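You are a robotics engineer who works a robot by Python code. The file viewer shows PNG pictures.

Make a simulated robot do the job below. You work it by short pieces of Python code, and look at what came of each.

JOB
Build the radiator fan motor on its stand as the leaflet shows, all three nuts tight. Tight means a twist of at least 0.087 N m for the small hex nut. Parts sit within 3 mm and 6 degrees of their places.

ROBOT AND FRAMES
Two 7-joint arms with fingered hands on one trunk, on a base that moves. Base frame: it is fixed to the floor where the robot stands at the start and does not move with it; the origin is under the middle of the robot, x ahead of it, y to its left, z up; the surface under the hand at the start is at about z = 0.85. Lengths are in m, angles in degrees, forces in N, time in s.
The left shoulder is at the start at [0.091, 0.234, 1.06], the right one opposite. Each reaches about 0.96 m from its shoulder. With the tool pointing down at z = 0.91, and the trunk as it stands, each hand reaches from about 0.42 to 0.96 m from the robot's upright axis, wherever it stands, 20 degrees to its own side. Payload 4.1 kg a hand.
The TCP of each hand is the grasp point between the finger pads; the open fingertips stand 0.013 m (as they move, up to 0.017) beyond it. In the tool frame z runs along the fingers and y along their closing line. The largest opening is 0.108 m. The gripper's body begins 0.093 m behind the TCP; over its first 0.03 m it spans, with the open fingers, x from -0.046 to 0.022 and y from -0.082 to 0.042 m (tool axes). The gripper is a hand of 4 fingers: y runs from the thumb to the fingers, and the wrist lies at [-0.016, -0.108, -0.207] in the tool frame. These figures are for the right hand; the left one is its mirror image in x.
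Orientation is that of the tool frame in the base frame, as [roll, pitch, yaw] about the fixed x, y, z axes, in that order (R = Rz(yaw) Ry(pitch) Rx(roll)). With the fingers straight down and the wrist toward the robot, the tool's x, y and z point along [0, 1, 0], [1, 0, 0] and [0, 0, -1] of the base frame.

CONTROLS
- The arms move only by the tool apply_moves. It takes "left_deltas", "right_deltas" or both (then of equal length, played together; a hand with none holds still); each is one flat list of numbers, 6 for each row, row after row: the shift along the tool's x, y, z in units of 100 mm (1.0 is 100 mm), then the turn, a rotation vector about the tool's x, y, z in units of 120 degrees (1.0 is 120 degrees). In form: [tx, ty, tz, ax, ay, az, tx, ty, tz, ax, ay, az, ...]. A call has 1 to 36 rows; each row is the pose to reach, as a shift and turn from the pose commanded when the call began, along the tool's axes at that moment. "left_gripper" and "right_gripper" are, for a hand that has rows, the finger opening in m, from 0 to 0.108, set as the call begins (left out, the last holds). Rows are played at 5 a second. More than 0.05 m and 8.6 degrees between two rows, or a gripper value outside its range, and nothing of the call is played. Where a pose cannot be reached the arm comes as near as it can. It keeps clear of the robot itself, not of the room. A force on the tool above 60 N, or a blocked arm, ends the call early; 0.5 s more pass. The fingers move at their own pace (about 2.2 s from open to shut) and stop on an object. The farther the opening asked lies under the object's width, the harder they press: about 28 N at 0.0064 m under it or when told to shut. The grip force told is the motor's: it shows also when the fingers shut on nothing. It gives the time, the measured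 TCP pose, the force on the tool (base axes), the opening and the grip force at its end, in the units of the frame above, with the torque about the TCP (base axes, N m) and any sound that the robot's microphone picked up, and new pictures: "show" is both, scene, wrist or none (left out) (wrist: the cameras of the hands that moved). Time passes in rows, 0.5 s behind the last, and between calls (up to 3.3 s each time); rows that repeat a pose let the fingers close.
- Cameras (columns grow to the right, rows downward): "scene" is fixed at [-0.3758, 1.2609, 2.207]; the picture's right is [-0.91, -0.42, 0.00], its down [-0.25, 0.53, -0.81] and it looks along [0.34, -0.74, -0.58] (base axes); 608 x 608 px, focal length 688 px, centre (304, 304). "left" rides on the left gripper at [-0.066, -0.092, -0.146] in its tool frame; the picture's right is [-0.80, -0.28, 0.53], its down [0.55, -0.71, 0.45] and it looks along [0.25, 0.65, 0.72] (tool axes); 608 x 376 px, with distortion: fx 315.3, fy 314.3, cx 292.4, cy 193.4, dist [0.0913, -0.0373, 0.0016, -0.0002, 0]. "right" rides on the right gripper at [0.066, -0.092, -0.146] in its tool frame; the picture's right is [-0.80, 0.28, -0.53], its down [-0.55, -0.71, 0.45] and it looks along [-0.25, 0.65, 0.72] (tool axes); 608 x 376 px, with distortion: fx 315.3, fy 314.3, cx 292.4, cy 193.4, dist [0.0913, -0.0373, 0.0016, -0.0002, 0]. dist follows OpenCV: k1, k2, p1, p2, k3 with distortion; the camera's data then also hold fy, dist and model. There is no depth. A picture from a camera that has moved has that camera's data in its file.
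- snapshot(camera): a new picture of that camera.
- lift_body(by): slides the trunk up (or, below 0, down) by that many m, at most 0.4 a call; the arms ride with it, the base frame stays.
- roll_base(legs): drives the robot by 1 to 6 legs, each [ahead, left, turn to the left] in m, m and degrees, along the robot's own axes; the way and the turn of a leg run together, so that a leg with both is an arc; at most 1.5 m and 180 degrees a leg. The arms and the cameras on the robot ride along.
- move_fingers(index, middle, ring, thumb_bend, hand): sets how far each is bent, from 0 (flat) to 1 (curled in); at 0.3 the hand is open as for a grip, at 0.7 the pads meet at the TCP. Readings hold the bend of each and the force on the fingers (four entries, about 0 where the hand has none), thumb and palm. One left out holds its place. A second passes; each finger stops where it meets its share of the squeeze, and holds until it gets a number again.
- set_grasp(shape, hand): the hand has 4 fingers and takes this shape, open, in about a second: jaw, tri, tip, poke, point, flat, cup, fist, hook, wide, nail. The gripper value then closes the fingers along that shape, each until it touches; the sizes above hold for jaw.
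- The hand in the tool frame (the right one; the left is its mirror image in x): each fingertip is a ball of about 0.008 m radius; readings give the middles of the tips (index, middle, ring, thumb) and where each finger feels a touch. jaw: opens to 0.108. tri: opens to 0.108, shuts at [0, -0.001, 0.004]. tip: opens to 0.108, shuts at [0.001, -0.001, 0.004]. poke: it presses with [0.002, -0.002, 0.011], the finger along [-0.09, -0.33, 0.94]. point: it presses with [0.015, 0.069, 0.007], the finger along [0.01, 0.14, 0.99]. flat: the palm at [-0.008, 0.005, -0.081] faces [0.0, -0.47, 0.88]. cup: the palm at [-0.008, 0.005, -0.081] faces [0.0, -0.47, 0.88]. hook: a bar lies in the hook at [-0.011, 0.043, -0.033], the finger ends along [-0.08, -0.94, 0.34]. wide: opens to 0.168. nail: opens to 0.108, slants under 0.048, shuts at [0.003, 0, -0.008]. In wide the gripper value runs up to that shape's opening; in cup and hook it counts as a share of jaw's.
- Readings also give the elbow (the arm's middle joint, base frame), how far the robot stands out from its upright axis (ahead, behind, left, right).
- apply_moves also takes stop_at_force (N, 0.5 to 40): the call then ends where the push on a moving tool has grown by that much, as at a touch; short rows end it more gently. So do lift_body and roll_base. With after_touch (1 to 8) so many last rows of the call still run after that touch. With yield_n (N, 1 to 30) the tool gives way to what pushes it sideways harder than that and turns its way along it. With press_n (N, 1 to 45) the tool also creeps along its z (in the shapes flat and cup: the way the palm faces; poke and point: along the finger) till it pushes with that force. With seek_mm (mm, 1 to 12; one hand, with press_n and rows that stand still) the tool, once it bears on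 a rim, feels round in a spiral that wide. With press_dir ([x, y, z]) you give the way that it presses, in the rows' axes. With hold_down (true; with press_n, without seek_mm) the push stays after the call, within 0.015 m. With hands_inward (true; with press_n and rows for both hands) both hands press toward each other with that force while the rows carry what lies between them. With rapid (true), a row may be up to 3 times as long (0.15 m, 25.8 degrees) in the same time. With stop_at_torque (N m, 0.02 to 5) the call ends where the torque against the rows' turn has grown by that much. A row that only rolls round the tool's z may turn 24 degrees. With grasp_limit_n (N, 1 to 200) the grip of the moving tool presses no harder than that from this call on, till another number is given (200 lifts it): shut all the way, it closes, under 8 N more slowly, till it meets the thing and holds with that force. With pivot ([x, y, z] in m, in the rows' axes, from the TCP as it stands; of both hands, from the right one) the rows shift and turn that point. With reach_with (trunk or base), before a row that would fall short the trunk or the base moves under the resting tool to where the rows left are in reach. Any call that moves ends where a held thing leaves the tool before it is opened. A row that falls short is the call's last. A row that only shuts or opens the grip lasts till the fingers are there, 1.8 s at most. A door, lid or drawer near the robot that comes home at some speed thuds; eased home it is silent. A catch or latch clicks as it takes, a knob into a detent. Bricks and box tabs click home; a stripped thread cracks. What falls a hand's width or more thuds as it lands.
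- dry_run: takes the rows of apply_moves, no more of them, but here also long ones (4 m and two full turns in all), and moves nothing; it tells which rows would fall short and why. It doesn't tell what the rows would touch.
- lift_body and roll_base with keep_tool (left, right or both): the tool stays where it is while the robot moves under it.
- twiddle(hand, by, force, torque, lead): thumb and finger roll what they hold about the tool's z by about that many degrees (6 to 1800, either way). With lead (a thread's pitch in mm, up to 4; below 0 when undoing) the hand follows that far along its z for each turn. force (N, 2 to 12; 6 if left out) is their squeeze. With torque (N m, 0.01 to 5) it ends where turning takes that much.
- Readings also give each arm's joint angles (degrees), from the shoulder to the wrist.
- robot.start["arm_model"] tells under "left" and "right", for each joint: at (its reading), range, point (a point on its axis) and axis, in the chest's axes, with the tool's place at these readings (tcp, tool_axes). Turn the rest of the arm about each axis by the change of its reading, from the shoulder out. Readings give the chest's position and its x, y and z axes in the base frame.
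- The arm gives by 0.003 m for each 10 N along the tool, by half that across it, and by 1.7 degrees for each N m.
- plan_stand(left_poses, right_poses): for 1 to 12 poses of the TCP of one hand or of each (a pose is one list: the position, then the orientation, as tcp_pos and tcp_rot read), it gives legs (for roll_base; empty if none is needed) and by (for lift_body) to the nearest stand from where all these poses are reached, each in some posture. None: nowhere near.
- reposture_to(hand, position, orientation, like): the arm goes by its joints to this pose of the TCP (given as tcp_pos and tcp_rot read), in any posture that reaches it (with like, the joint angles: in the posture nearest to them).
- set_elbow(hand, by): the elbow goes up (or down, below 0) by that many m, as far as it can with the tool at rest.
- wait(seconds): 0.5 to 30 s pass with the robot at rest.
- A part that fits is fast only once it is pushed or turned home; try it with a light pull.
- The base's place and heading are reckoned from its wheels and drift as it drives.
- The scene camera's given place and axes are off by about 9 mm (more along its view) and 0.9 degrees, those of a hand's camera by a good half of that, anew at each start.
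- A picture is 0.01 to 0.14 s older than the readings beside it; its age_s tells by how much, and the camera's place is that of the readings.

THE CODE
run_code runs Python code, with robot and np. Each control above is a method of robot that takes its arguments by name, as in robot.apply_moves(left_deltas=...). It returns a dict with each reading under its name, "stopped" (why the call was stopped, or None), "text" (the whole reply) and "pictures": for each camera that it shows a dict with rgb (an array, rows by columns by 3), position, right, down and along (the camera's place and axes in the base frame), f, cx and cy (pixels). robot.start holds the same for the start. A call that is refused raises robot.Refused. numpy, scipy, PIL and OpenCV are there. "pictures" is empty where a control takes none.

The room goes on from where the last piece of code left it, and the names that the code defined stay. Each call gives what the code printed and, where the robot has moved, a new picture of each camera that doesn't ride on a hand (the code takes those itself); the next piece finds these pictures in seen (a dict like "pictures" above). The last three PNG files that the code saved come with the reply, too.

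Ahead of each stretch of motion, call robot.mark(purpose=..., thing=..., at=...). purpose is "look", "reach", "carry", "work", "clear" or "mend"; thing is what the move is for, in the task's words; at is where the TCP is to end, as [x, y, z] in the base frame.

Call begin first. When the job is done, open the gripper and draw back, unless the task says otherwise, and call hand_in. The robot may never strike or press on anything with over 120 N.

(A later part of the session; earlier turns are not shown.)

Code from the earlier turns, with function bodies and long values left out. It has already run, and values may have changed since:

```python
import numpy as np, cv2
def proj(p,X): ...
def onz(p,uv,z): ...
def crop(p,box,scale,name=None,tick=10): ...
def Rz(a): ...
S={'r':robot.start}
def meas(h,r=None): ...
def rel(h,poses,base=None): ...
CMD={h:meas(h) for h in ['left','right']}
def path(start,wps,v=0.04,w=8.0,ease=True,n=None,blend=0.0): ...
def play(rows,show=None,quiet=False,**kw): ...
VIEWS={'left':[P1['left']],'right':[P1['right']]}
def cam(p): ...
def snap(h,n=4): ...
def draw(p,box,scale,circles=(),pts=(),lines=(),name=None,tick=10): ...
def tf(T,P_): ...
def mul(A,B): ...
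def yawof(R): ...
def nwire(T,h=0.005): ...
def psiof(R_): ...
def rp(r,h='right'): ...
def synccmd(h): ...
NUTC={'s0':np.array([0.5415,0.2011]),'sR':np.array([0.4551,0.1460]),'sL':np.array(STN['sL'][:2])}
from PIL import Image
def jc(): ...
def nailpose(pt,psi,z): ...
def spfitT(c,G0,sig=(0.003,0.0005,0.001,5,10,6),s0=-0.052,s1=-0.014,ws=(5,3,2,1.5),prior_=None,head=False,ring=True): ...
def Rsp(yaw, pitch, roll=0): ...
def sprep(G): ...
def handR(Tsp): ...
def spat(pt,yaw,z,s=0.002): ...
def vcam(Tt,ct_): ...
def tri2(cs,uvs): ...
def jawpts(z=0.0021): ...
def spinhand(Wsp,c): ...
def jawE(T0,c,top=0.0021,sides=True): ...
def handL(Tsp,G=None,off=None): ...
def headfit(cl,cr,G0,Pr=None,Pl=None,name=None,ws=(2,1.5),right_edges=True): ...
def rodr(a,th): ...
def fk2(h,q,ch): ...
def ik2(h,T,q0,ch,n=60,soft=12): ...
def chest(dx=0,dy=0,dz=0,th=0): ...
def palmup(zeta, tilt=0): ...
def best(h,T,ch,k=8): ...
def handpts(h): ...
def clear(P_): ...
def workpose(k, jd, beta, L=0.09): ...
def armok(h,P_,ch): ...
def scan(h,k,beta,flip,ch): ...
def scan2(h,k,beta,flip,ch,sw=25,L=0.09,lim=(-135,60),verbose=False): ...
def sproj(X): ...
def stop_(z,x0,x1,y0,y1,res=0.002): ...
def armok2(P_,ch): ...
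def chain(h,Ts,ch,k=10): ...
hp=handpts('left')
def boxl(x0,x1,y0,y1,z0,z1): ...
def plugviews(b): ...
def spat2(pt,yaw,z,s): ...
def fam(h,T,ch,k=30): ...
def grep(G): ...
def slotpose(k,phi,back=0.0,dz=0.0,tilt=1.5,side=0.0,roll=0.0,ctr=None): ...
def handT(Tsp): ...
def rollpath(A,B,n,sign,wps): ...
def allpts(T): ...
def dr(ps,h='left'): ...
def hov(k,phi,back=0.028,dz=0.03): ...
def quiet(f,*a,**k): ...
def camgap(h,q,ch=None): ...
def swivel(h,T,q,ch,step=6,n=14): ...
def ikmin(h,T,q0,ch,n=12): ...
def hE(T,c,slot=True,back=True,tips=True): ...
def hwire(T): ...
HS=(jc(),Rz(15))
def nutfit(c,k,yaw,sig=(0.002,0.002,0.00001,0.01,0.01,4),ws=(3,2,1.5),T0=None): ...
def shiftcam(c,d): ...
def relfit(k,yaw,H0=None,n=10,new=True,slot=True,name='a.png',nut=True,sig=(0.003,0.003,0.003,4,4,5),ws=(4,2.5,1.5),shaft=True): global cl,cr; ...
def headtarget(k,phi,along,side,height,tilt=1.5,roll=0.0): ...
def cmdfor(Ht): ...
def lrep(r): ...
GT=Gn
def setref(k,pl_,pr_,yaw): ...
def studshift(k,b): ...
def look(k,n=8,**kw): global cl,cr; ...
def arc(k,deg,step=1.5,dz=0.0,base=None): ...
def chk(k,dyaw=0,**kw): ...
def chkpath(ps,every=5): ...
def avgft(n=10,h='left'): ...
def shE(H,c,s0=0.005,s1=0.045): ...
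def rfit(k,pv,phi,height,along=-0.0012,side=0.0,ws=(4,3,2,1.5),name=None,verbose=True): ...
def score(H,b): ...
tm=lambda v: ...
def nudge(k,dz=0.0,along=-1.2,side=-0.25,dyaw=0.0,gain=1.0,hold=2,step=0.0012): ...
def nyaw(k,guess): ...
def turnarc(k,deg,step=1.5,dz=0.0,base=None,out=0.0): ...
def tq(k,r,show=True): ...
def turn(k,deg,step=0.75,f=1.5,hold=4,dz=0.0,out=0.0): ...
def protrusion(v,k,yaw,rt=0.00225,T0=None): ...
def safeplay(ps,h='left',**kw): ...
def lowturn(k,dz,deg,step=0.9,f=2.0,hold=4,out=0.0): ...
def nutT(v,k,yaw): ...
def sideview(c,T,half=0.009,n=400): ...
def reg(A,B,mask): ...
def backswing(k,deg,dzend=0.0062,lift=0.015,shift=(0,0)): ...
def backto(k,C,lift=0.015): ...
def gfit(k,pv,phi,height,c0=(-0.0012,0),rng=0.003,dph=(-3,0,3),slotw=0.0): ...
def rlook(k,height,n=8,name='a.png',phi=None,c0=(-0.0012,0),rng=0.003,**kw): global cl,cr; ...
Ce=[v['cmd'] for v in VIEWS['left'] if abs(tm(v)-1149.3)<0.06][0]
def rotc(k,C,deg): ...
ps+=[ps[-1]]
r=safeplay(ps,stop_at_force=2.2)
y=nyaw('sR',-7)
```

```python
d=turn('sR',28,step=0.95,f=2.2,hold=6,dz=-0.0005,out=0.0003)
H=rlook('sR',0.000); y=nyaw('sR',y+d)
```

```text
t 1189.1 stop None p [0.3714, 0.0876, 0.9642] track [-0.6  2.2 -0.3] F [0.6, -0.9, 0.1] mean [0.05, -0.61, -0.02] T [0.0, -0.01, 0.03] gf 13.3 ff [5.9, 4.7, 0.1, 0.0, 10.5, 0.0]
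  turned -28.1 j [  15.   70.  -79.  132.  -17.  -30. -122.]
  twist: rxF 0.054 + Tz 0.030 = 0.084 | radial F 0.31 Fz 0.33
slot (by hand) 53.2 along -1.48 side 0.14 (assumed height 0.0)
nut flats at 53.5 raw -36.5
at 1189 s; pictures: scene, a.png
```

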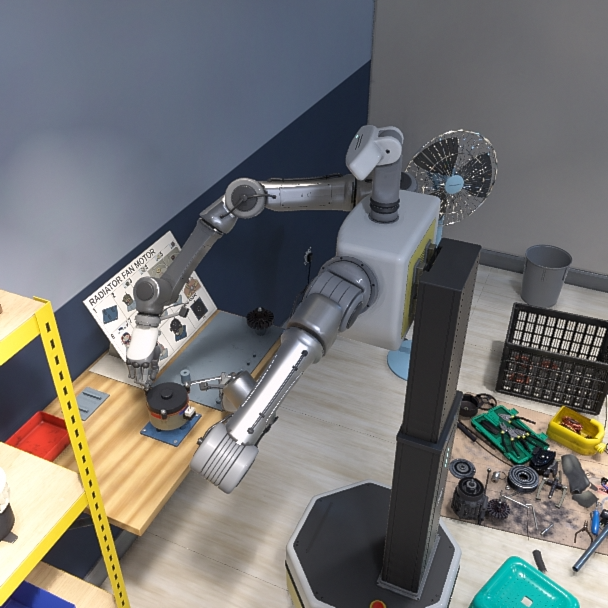

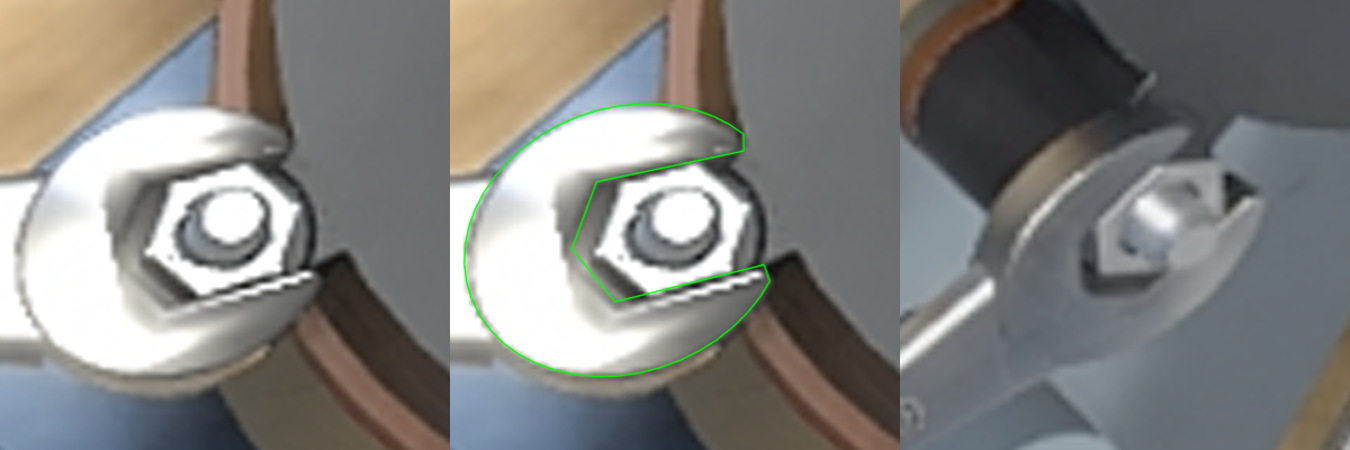

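```python
d=turn('sR',12,step=0.7,f=2.2,hold=10)
H=rlook('sR',0.000); y=nyaw('sR',y+d)
```

```text
CMD reset to measured
  CMD corrected by [-0.4 -0.9 -0.7]
t 1193.8 stop stopped in row 21 (left hand): the force on the tool changed by as much as was asked; the commanded pose now lies on the row's line, as far along as the tool got p [0.3609, 0.1051, 0.9648] track [0.4 0.9 0.7] F [2.4, 2.1, -0.4] mean [1.86, 0.34, 0.0] T [0.0, 0.0, 0.0] gf 13.8 ff [6.4, 4.6, 0.0, 0.0, 10.6, 0.0]
  turned -11.7 j [  21.   76.  -84.  128.  -14.  -14. -128.]
  twist: rxF 0.044 + Tz 0.000 = 0.044 | radial F -1.84 Fz 0.35
slot (by hand) 41.5 along -1.65 side 0.10 (assumed height 0.0)
nut flats at 47.1 raw -42.9
at 1194 s; pictures: scene, a.png
```

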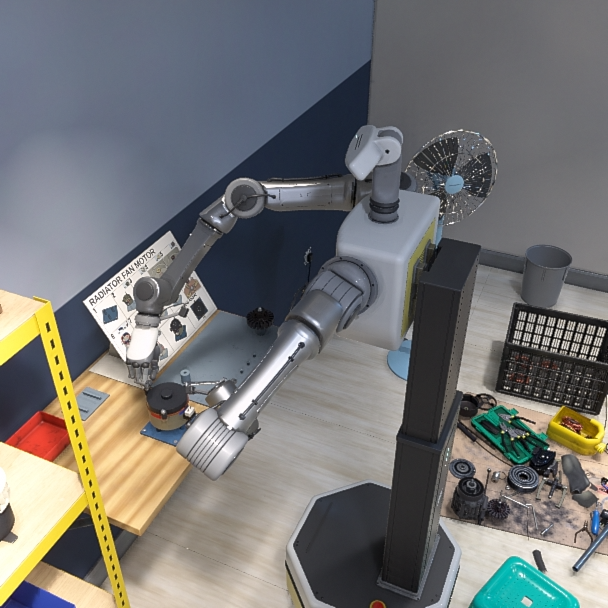

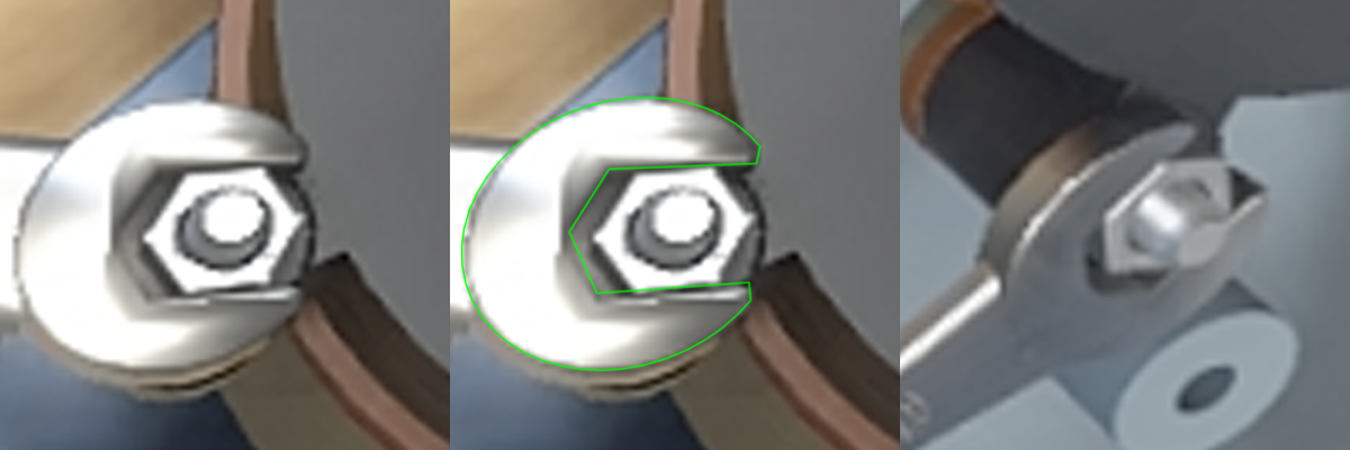

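```python
d=turn('sR',5,step=0.7,f=4,hold=10,out=-0.0003)
H=rlook('sR',0.000); y=nyaw('sR',y+d)
```

```text
t 1197.9 stop None p [0.3582, 0.1126, 0.9654] track [ 0.7 -0.1  1.3] F [-0.5, -0.4, -1.1] mean [-0.92, -0.95, -0.31] T [-0.02, -0.02, 0.03] gf 14.0 ff [5.7, 5.4, 0.0, 0.0, 11.0, 0.0]
  turned -5.1 j [  26.   79.  -88.  126.  -13.   -8. -130.]
  twist: rxF 0.061 + Tz 0.030 = 0.091 | radial F 1.18 Fz 0.04
slot (by hand) 36.4 along -1.52 side 0.10 (assumed height 0.0)
nut flats at 42.1 raw -47.9
at 1198 s; pictures: scene, a.png
```

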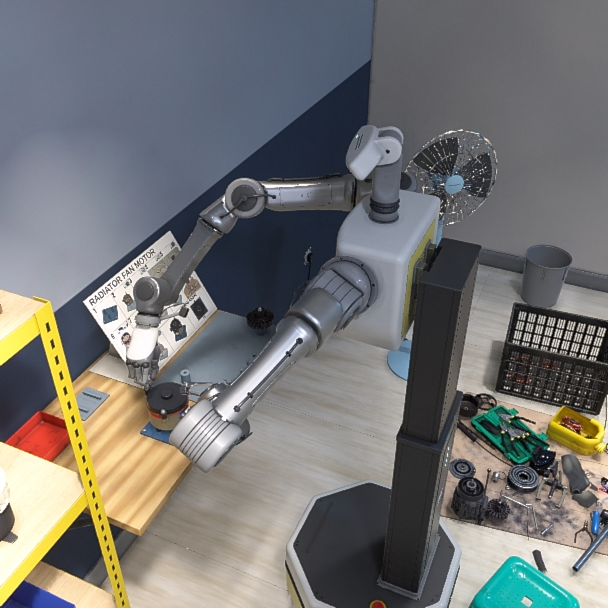

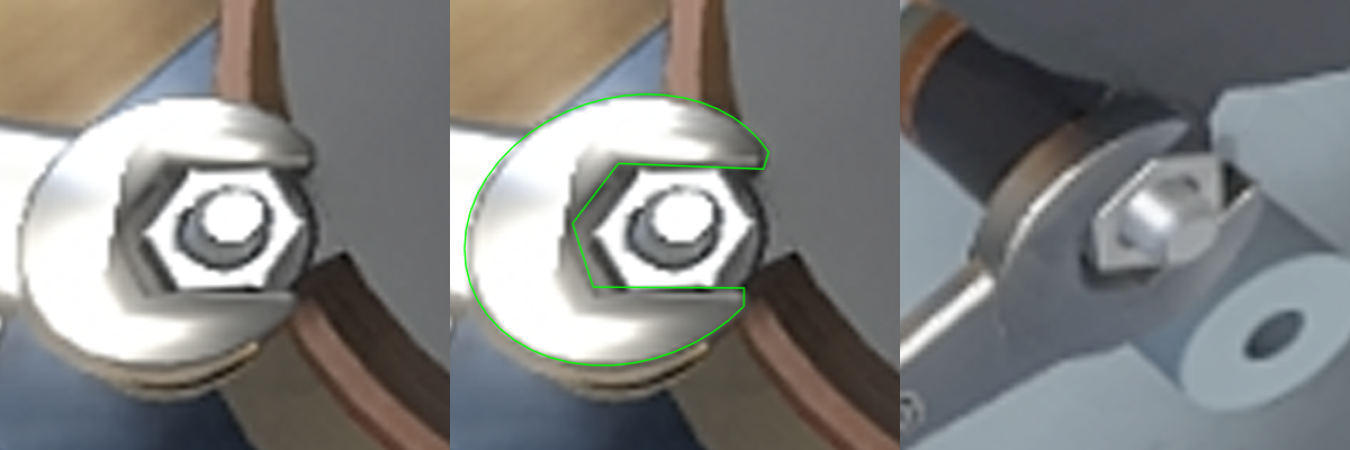

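```python
def twistavg(k,n=8):
    F,T=avgft(n); rr=np.array(S['r']['left_tcp_pos'])-np.r_[NUTC[k],0.96]; m=np.cross(rr,F)[2]; print('twist %.3f (rxF %.3f, Tz %.3f)'%(T[2]+m,m,T[2])); return T[2]+m
twistavg('sR')
```

```text
F [-0.53 -0.56 -0.24] +- [0.1  0.07 0.07] T [ 0.003 -0.006  0.002] +- [0.007 0.004 0.007]
twist 0.039 (rxF 0.037, Tz 0.002)
at 1202 s; pictures: scene
```

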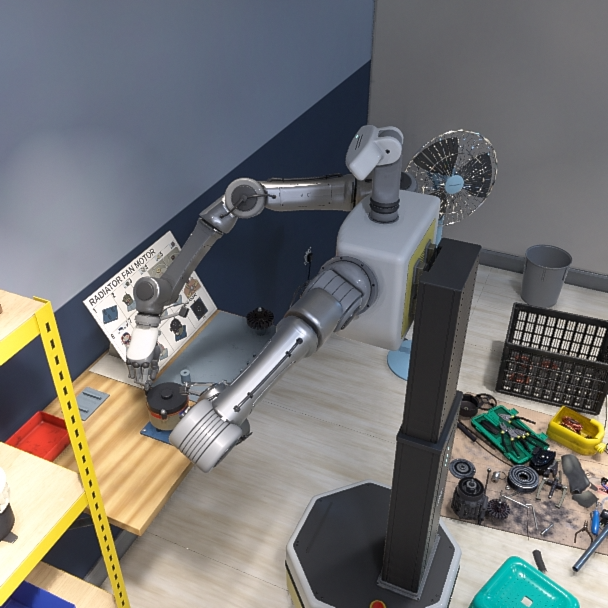

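```python
d=turn('sR',7,step=0.7,f=4,hold=8,out=0.0001)
H=rlook('sR',0.000); y=nyaw('sR',y+d)
```

```text
t 1206.1 stop None p [0.3545, 0.1244, 0.9639] track [ 0.4 -0.4 -0.2] F [1.3, -0.2, -0.5] mean [1.79, -0.25, -0.21] T [0.04, -0.01, 0.01] gf 13.7 ff [5.4, 5.3, 0.0, 0.1, 10.6, 0.0]
  turned -7.0 j [  32.   81.  -94.  123.  -13.    2. -132.]
  twist: rxF 0.064 + Tz 0.010 = 0.074 | radial F -1.70 Fz 0.14
slot (by hand) 29.4 along -1.64 side 0.18 (assumed height 0.0)
nut flats at 33.9 raw -56.1
at 1206 s; pictures: scene, a.png
```

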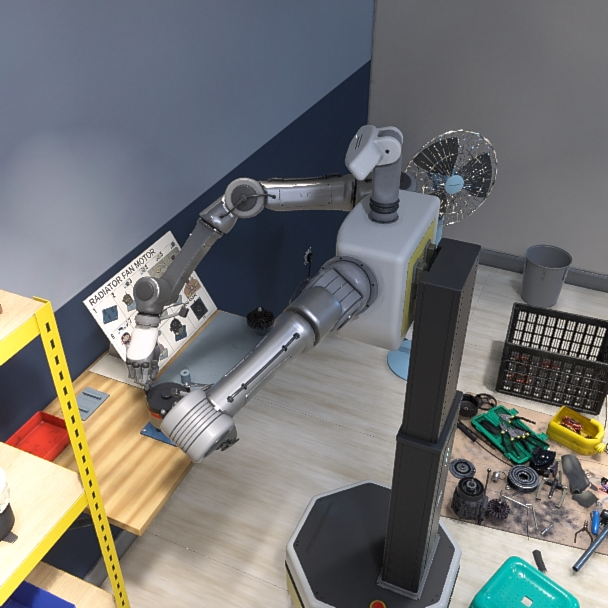

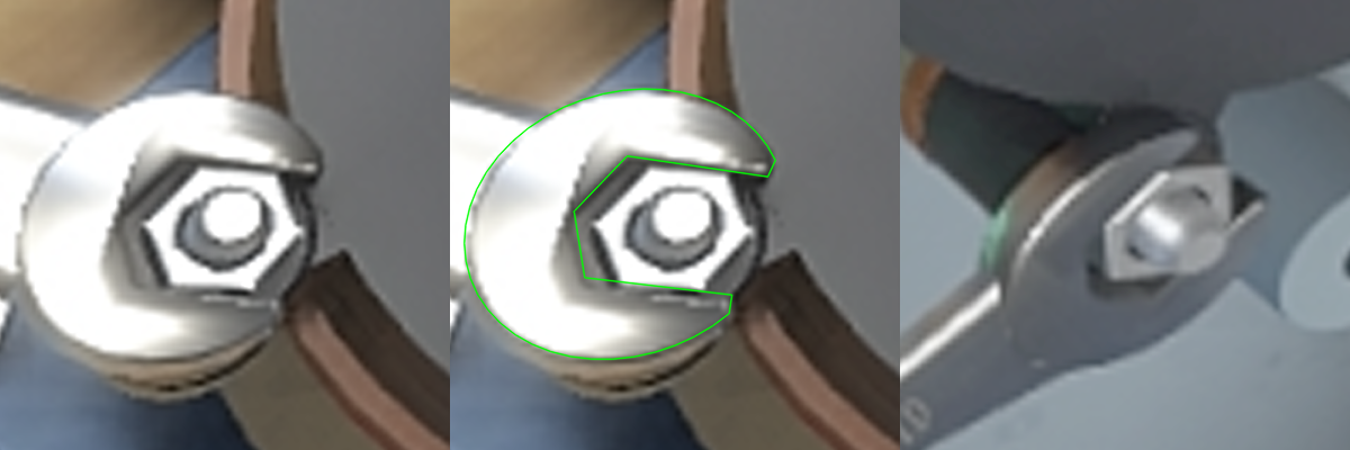

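```python
def dplug(P_):
    d=np.maximum(np.abs(P_-[0.4145,0.2,0.90])-[0.0135,0.014,0.045],0); return np.linalg.norm(d,axis=1).min()
def dmotor(P_):
    r_=np.linalg.norm(P_[:,:2]-[0.4814,0.2009],axis=1)-0.056; return np.hypot(np.maximum(r_,0),np.maximum(P_[:,2]-0.968,0)).min()
ps=turnarc('sR',36,3)
for i,T in enumerate(ps): print(29.4-3*(i+1),round(dplug(tf(T,hp)),3),round(dmotor(tf(T,hp)),3),end=' | ')
print(hp.min(0),hp.max(0)); print(dr(ps)); chkpath(ps,3)
c=cam(snap('right')); Image.fromarray(draw(c,(0,60,300,376),3.5,pts=list(tf(meas('left',S['r']),hp))+[[0.403,0.188,0.938],[0.403,0.212,0.938]],tick=0)).save('a.png')
```

```text
26.4 0.032 0.058 | 23.4 0.03 0.055 | 20.4 0.028 0.052 | 17.4 0.025 0.05 | 14.399999999999999 0.022 0.047 | 11.399999999999999 0.019 0.044 | 8.399999999999999 0.016 0.041 | 5.399999999999999 0.012 0.038 | 2.3999999999999986 0.009 0.035 | -0.6000000000000014 0.008 0.032 | -3.6000000000000014 0.007 0.028 | -6.600000000000001 0.004 0.025 | [-0.091 -0.117 -0.171] [0.051 0.05  0.012]
every row is in reach
2 [0.352 0.141 0.964] q [  42.   81. -103.  116.  -15.   14. -133.] marg 28 hand 0.014 arm 0.148 elbow [0.17 0.53 1.33] camgap 0.104
5 [0.352 0.157 0.964] q [  48.   81. -108.  110.  -18.   25. -133.] marg 34 hand 0.006 arm 0.131 elbow [0.19 0.52 1.34] camgap 0.104
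8 [0.355 0.173 0.964] q [  53.   79. -110.  103.  -22.   36. -135.] marg 37 hand -0.001 arm 0.107 elbow [0.21 0.51 1.34] camgap 0.104
11 [0.361 0.188 0.964] q [  57.   76. -112.   96.  -25.   46. -137.] marg 35 hand -0.006 arm 0.087 elbow [0.23 0.5  1.34] camgap 0.104
at 1206 s; pictures: scene, a.png
```

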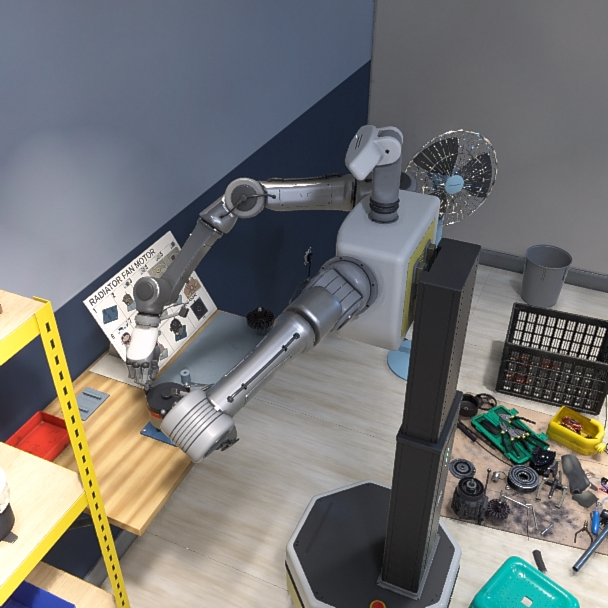

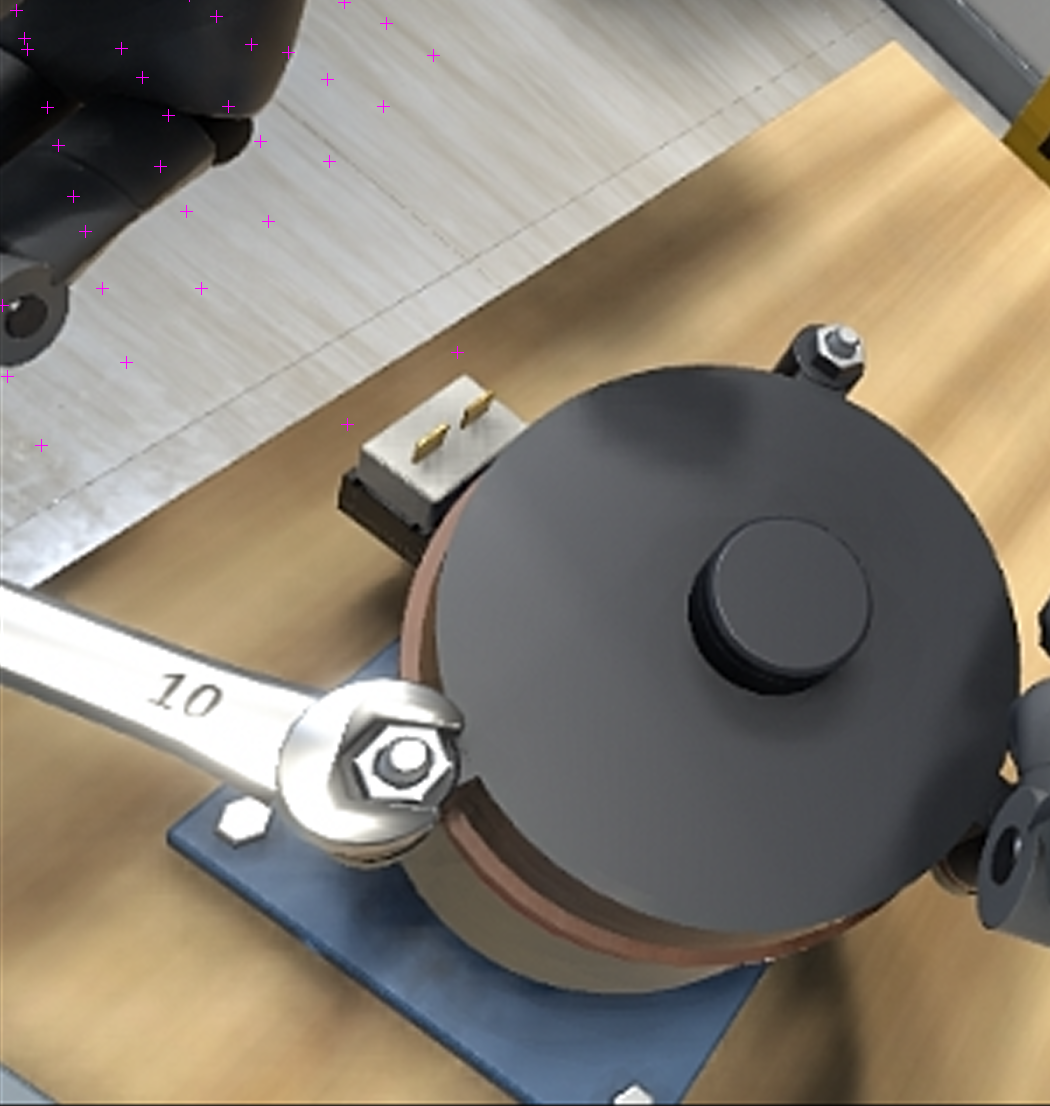

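```python
d=turn('sR',12,step=0.7,f=4.5,hold=8,out=-0.0002)
H=rlook('sR',0.000); y=nyaw('sR',y+d)
```

```text
t 1211.8 stop None p [0.3514, 0.1475, 0.9635] track [-0.7  1.2 -0.6] F [-0.6, -1.5, -0.7] mean [-0.18, -1.02, -0.04] T [0.0, -0.04, 0.01] gf 14.3 ff [5.3, 5.3, 0.0, 0.1, 10.4, 0.0]
  turned -11.8 j [  43.   82. -103.  115.  -18.   17. -132.]
  twist: rxF 0.106 + Tz 0.010 = 0.116 | radial F 0.17 Fz 0.31
slot (by hand) 17.6 along -1.54 side 0.13 (assumed height 0.0)
nut flats at 20.5 raw -69.5
at 1212 s; pictures: scene, a.png
```

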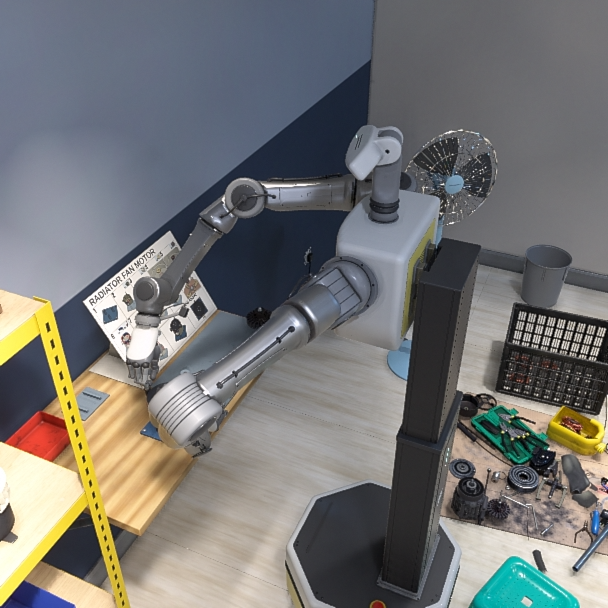

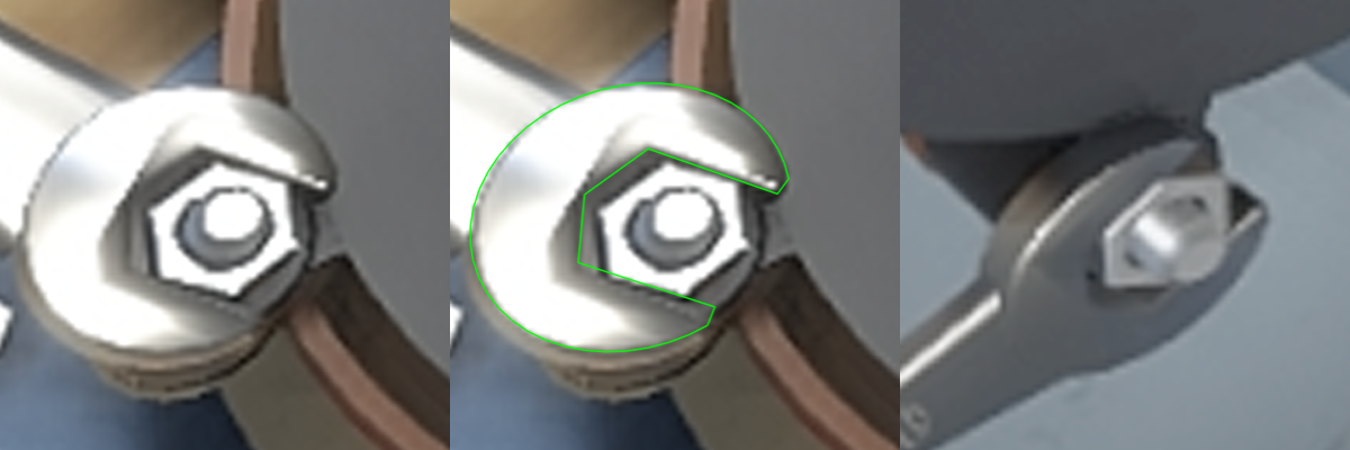

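```python
d=turn('sR',12,step=0.7,f=4.5,hold=8,out=0.0)
H=rlook('sR',0.000); y=nyaw('sR',y+d)
```

```text
t 1217.5 stop None p [0.3543, 0.1667, 0.9641] track [-0.1 -1.   0. ] F [-2.2, -1.2, 0.3] mean [-2.24, -1.05, -0.13] T [-0.01, -0.01, -0.04] gf 14.3 ff [5.5, 5.0, 0.1, 0.0, 10.1, 0.0]
  turned -12.2 j [  51.   80. -109.  106.  -22.   32. -134.]
  twist: rxF 0.152 + Tz -0.040 = 0.112 | radial F 1.98 Fz 0.22
slot (by hand) 5.4 along -1.39 side 0.04 (assumed height 0.0)
nut flats at 7.5 raw -82.5
at 1217 s; pictures: scene, a.png
```

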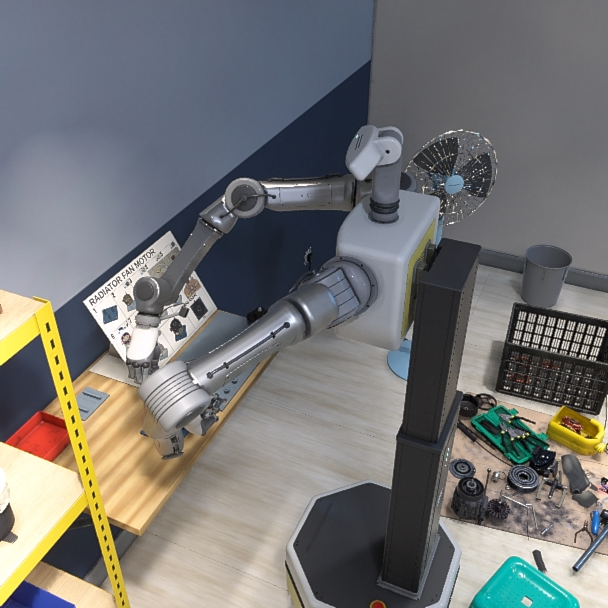

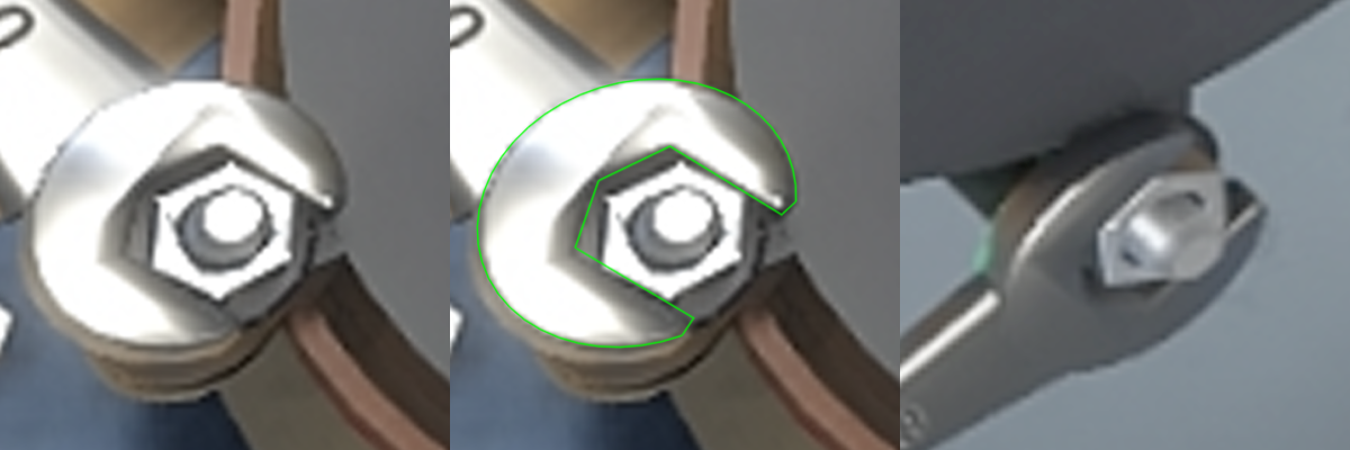

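```python
twistavg('sR',6)
```

```text
F [-2.25 -1.   -0.18] +- [0.1  0.1  0.09] T [-0.008  0.012 -0.013] +- [0.006 0.006 0.011]
twist 0.134 (rxF 0.148, Tz -0.013)
at 1221 s; pictures: scene
```

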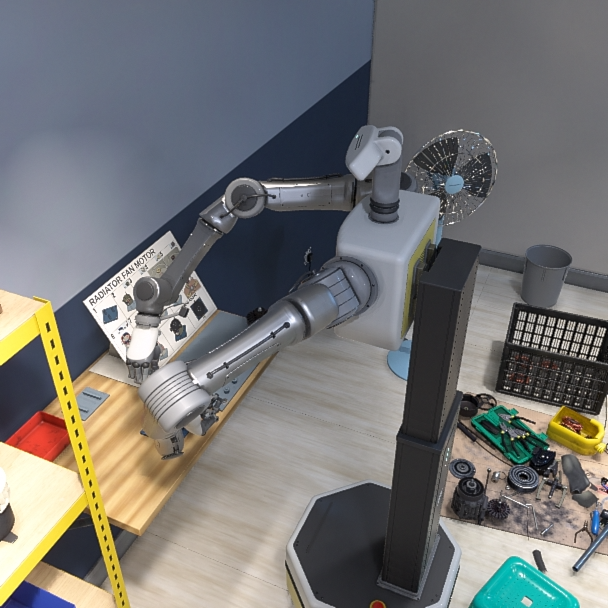

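```python
TW={'sR':0.134}
def engage(k,phi,z):
    c0=np.r_[NUTC['sR'],0]; Q=Rz(phi-85); p=np.r_[NUTC[k],0]+Q@(Ce[0]+[-0.0003,-0.0008,0]-c0); p[2]=z; return (p,Q@Ce[1])
for ph in (72,66,60,50,40,30,20,10,0,-10): T=engage('sL',ph,0.9645); print(ph,T[0].round(3),'plug %.3f motor %.3f'%(dplug(tf(T,hp)),dmotor(tf(T,hp))))
print(dr([engage('sL',66,0.98)]+[engage('sL',ph,0.9645) for ph in range(66,-21,-6)]))
print(CMD['right'][0],psiof(CMD['right'][1]))
# nearest hand model points
T=engage('sL',66,0.9645); P_=tf(T,hp); d=np.linalg.norm(np.maximum(np.abs(P_-[0.4145,0.2,0.90])-[0.0135,0.014,0.045],0),axis=1); i=np.argsort(d)[:6]; print(np.c_[hp[i],P_[i],d[i]].round(3))
```

```text
72 [0.395 0.173 0.964] plug 0.002 motor 0.014
66 [0.386 0.18  0.964] plug 0.000 motor 0.020
60 [0.379 0.187 0.964] plug 0.003 motor 0.026
50 [0.368 0.201 0.964] plug 0.012 motor 0.036
40 [0.36  0.217 0.964] plug 0.020 motor 0.045
30 [0.355 0.234 0.964] plug 0.031 motor 0.053
20 [0.353 0.252 0.964] plug 0.042 motor 0.061
10 [0.354 0.27  0.964] plug 0.054 motor 0.068
0 [0.358 0.287 0.964] plug 0.066 motor 0.074
-10 [0.365 0.304 0.964] plug 0.077 motor 0.079
every row is in reach
[0.523 0.203 0.992] 100.0
[[-0.018  0.03   0.012  0.405  0.189  0.934  0.   ]
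 [-0.018  0.03  -0.005  0.392  0.199  0.936  0.009]
 [ 0.     0.03   0.012  0.394  0.175  0.933  0.013]
 [-0.018  0.     0.012  0.407  0.186  0.964  0.019]
 [ 0.     0.03  -0.005  0.381  0.185  0.935  0.02 ]
 [-0.018  0.03  -0.02   0.38   0.209  0.937  0.021]]
at 1221 s; pictures: scene
```

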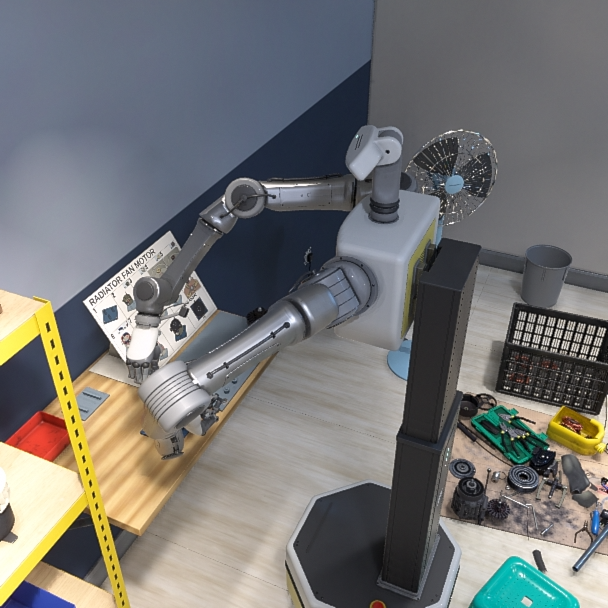

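```python
p0,Rc=CMD['left']
rel1=turnarc('sR',-3.5,1.75); b0=rel1[-1]
up=[(b0[0]+[0,0,z],b0[1]) for z in (0.002,0.006,0.012,0.018)]
Tg=engage('sL',66.5,0.979)
mid=((up[-1][0]+Tg[0])/2*[1,1,0]+[-0.004,0,0.988],Rz(30)@up[-1][1])
psL=rel1+up+path(up[-1],[mid,(Tg[0]+[0,0,0.004],Tg[1]),Tg],0.02,7,blend=0.6)
RO2=(np.array([0.495,0.305,0.995]),CMD['right'][1])
n0=6; psR=[CMD['right']]*(n0-3)+path(CMD['right'],[RO2],n=len(psL)-n0+3)
print(len(psL),len(psR)); print(robot.dry_run(left_deltas=rel('left',psL),right_deltas=rel('right',psR))['text'][:400])
for T in psL: 
    J=mul(mul(T,GT),HS)[0]; print(T[0].round(3),J.round(3),'plug %.3f motor %.3f'%(dplug(tf(T,hp)),dmotor(tf(T,hp))))
chkpath(psL+[engage('sL',ph,0.9645) for ph in range(66,-13,-3)],4)
cR=cam(VIEWS['right'][-1]); c2=dict(cR); c2['position']=cR['position']+RO2[0]-CMD['right'][0]; print(c2['position'],proj(c2,np.r_[NUTC['sL'],0.9624]))
```

```text
16 16
right hand would fall short: row 16 (row 16: the arm would meet the robot's body; short by 0.004 m and 0.0 degrees; another posture of the arm reaches the last pose; with reach_with the robot looks for a place from which the rows are in reach)
left fingertips at the last pose, as now bent (base frame): [[0.396, 0.184, 0.972], [0.384, 0.17, 0.971], [0.315, 0.201, 0.99], [0.391, 0.177, 0.986]]
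right
[0.354 0.165 0.964] [0.451 0.144 0.959] plug 0.014 motor 0.039
[0.353 0.161 0.964] [0.451 0.144 0.959] plug 0.016 motor 0.041
[0.353 0.161 0.966] [0.451 0.144 0.961] plug 0.016 motor 0.041
[0.353 0.161 0.97 ] [0.451 0.144 0.965] plug 0.016 motor 0.041
[0.353 0.161 0.976] [0.451 0.144 0.971] plug 0.016 motor 0.041
[0.353 0.161 0.982] [0.451 0.144 0.977] plug 0.016 motor 0.041
[0.355 0.163 0.983] [0.454 0.151 0.977] plug 0.018 motor 0.043
[0.358 0.164 0.984] [0.457 0.164 0.979] plug 0.020 motor 0.044
[0.36  0.166 0.985] [0.46  0.178 0.98 ] plug 0.021 motor 0.045
[0.363 0.168 0.987] [0.461 0.191 0.981] plug 0.022 motor 0.047
[0.367 0.17  0.988] [0.461 0.204 0.982] plug 0.024 motor 0.043
[0.371 0.172 0.987] [0.461 0.216 0.981] plug 0.019 motor 0.037
[0.376 0.174 0.986] [0.46  0.228 0.98 ] plug 0.013 motor 0.032
[0.381 0.176 0.984] [0.458 0.24  0.979] plug 0.009 motor 0.027
[0.386 0.178 0.983] [0.455 0.25  0.977] plug 0.007 motor 0.022
[0.387 0.179 0.979] [0.454 0.253 0.973] plug 0.003 motor 0.021
3 [0.353 0.161 0.97 ] q [  50.   81. -108.  109.  -20.   28. -133.] marg 35 hand 0.005 arm 0.124 elbow [0.19 0.52 1.34] camgap 0.104
7 [0.358 0.164 0.984] q [  45.   85. -104.  116.  -15.   19. -132.] marg 28 hand 0.006 arm 0.144 elbow [0.16 0.53 1.35] camgap 0.104
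11 [0.371 0.172 0.987] q [  10.   84.  -70.  129.   -3.   -7. -136.] marg 15 hand 0.013 arm 0.200 elbow [0.07 0.54 1.3 ] camgap 0.104
15 [0.387 0.179 0.979] q [  -6.   73.  -54.  133.  -10.  -28. -125.] marg 11 hand 0.006 arm 0.195 elbow [0.02 0.53 1.23] camgap 0.104
19 [0.375 0.191 0.964] q [  -5.   78.  -56.  127.   -9.  -14. -130.] marg 17 hand -0.008 arm 0.192 elbow [0.03 0.54 1.26] camgap 0.104
23 [0.364 0.209 0.964] q [   3.   85.  -64.  122.   -6.    1. -135.] marg 22 hand 0.005 arm 0.192 elbow [0.05 0.55 1.3 ] camgap 0.104
27 [0.356 0.229 0.964] q [  16.   89.  -78.  115.  -10.   17. -136.] marg 29 hand 0.021 arm 0.144 elbow [0.09 0.55 1.33] camgap 0.104
31 [0.353 0.25  0.964] q [  26.   88.  -85.  105.  -18.   32. -134.] marg 38 hand 0.036 arm 0.095 elbow [0.11 0.54 1.34] camgap 0.104
35 [0.354 0.272 0.964] q [  32.   86.  -88.   95.  -25.   47. -135.] marg 37 hand 0.051 arm 0.047 elbow [0.13 0.54 1.34] camgap 0.104
39 [0.359 0.292 0.964] q [  38.   82.  -90.   84.  -30.   60. -139.] marg 33 hand 0.066 arm 0.006 elbow [0.16 0.53 1.32] camgap 0.104
42 [0.366 0.307 0.964] q [  42.   78.  -91.   77.  -34.   69. -143.] marg 29 hand 0.075 arm -0.010 elbow [0.19 0.52 1.31] camgap 0.104
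[0.44215383 0.20052052 1.14050105] [[175.03025785 301.72246929]]
at 1221 s; pictures: scene
```

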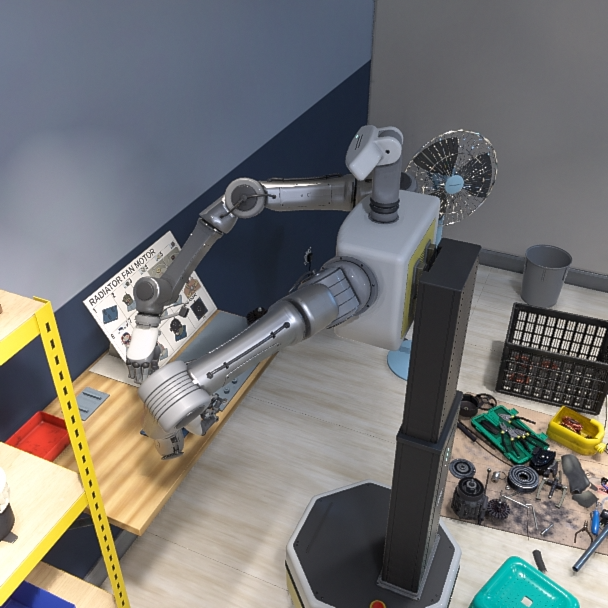

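```python
RO2=(np.array([0.502,0.294,0.995]),CMD['right'][1])
psR=[CMD['right']]*(n0-3)+path(CMD['right'],[RO2],n=len(psL)-n0+3)
t=robot.dry_run(left_deltas=rel('left',psL),right_deltas=rel('right',psR))['text']; print(t[:200]); assert t.startswith('every')
robot.mark(purpose='reach',thing='left hex nut with spanner',at=[float(x) for x in psL[-1][0]])
r=play({'left':psL,'right':psR},quiet=True); lrep(r); rp(r)
pl=snap('left',16); pr=snap('right',16)
Image.fromarray(np.vstack([pr['rgb'],pl['rgb']]).astype(np.uint8)).resize((1216,1504),Image.BICUBIC).save('a.png')
```

```text
every row is in reach
left fingertips at the last pose, as now bent (base frame): [[0.396, 0.184, 0.972], [0.384, 0.17, 0.971], [0.315, 0.201, 0.99], [0.391, 0.177, 0.986]]
right fingertips at the las
t 1225.1 stop None p [0.3876, 0.1792, 0.979] track [0.5 0.2 0. ] F [-0.2, -0.5, -0.3] mean None T [0.01, 0.04, 0.0] gf 13.9 ff [6.4, 4.9, 0.0, 0.1, 10.8, 0.0]
t 1225.1 stop None p [0.5001 0.2934 0.9957] psi 100.1 F [1.3, 0.6, 0.2] T [0.02, -0.02, 0.01] open 0.0054 gf 0.0 ff [0.0, 0.1, 0.0, 0.0, 0.1, 0.1] 
   touch None tips [[0.0034, 0.0098, -0.0067], [0.0018, -0.0116, -0.009]] gap 21.4
at 1225 s; pictures: scene, a.png
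```

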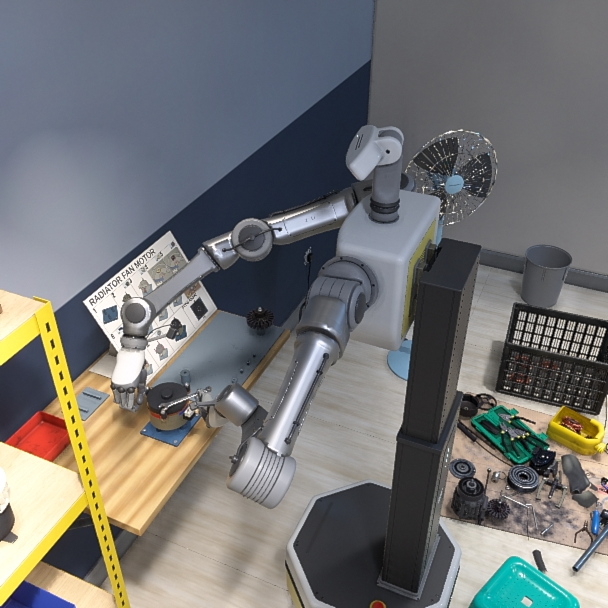

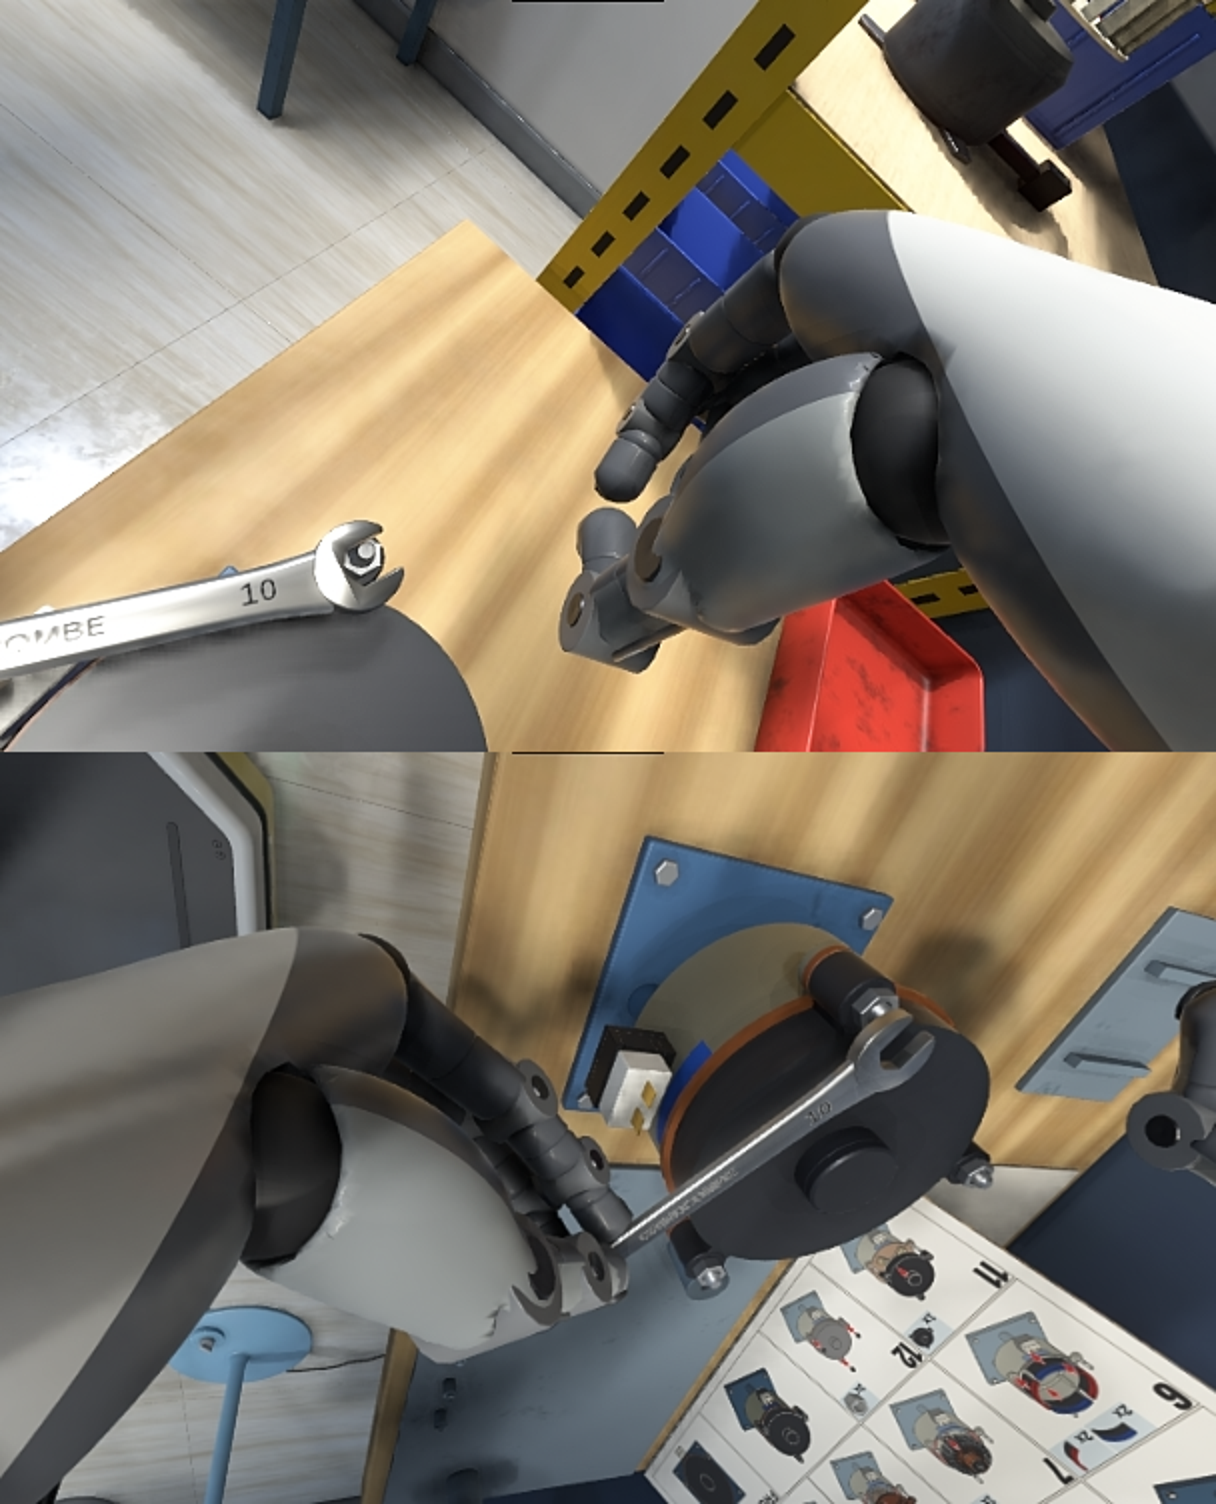

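```python
cr=cam(pr); cl=cam(pl)
m=np.array([182,277.]); X=onz(cr,m[None],0.9624)[0]; print(X)
N=nutfit(cr,'sL',37,T0=X); print(N[0],yawof(N[1]))
i1=np.hstack([crop(cr,(m[0]-30,m[1]-25,m[0]+25,m[1]+30),11,None,5),draw(cr,(m[0]-30,m[1]-25,m[0]+25,m[1]+30),11,lines=nwire(N),tick=0)])
ims=[]
for k,yw in (('sL',37),('sR',37.5),('s0',9)):
    c,T=nutT(pl,k,yw); im,el=sideview(c,T,0.009,400); print(k,'elev %.1f dist %.3f yaw %.1f'%(el,np.linalg.norm(c['position']-T[0]),yawof(T[1])),T[0].round(4)); im=(255*(im/255.)**0.55).astype(np.uint8)
    for yy in range(40,400,40): im[yy,::4]=(0,255,0)
    ims.append(im)
Image.fromarray(np.vstack([i1[:,:1200],np.hstack(ims)])).save('a.png')
```

```text
[0.45505282 0.25721359 0.9624    ]
[0.45405369 0.25686221 0.96239997] 38.67406886128433
sL elev 41.3 dist 0.190 yaw 38.4 [0.4546 0.256  0.9624]
sR elev 31.0 dist 0.243 yaw 39.4 [0.4529 0.1461 0.9624]
s0 elev 27.4 dist 0.273 yaw 4.9 [0.5409 0.2044 0.9624]
at 1225 s; pictures: a.png
```

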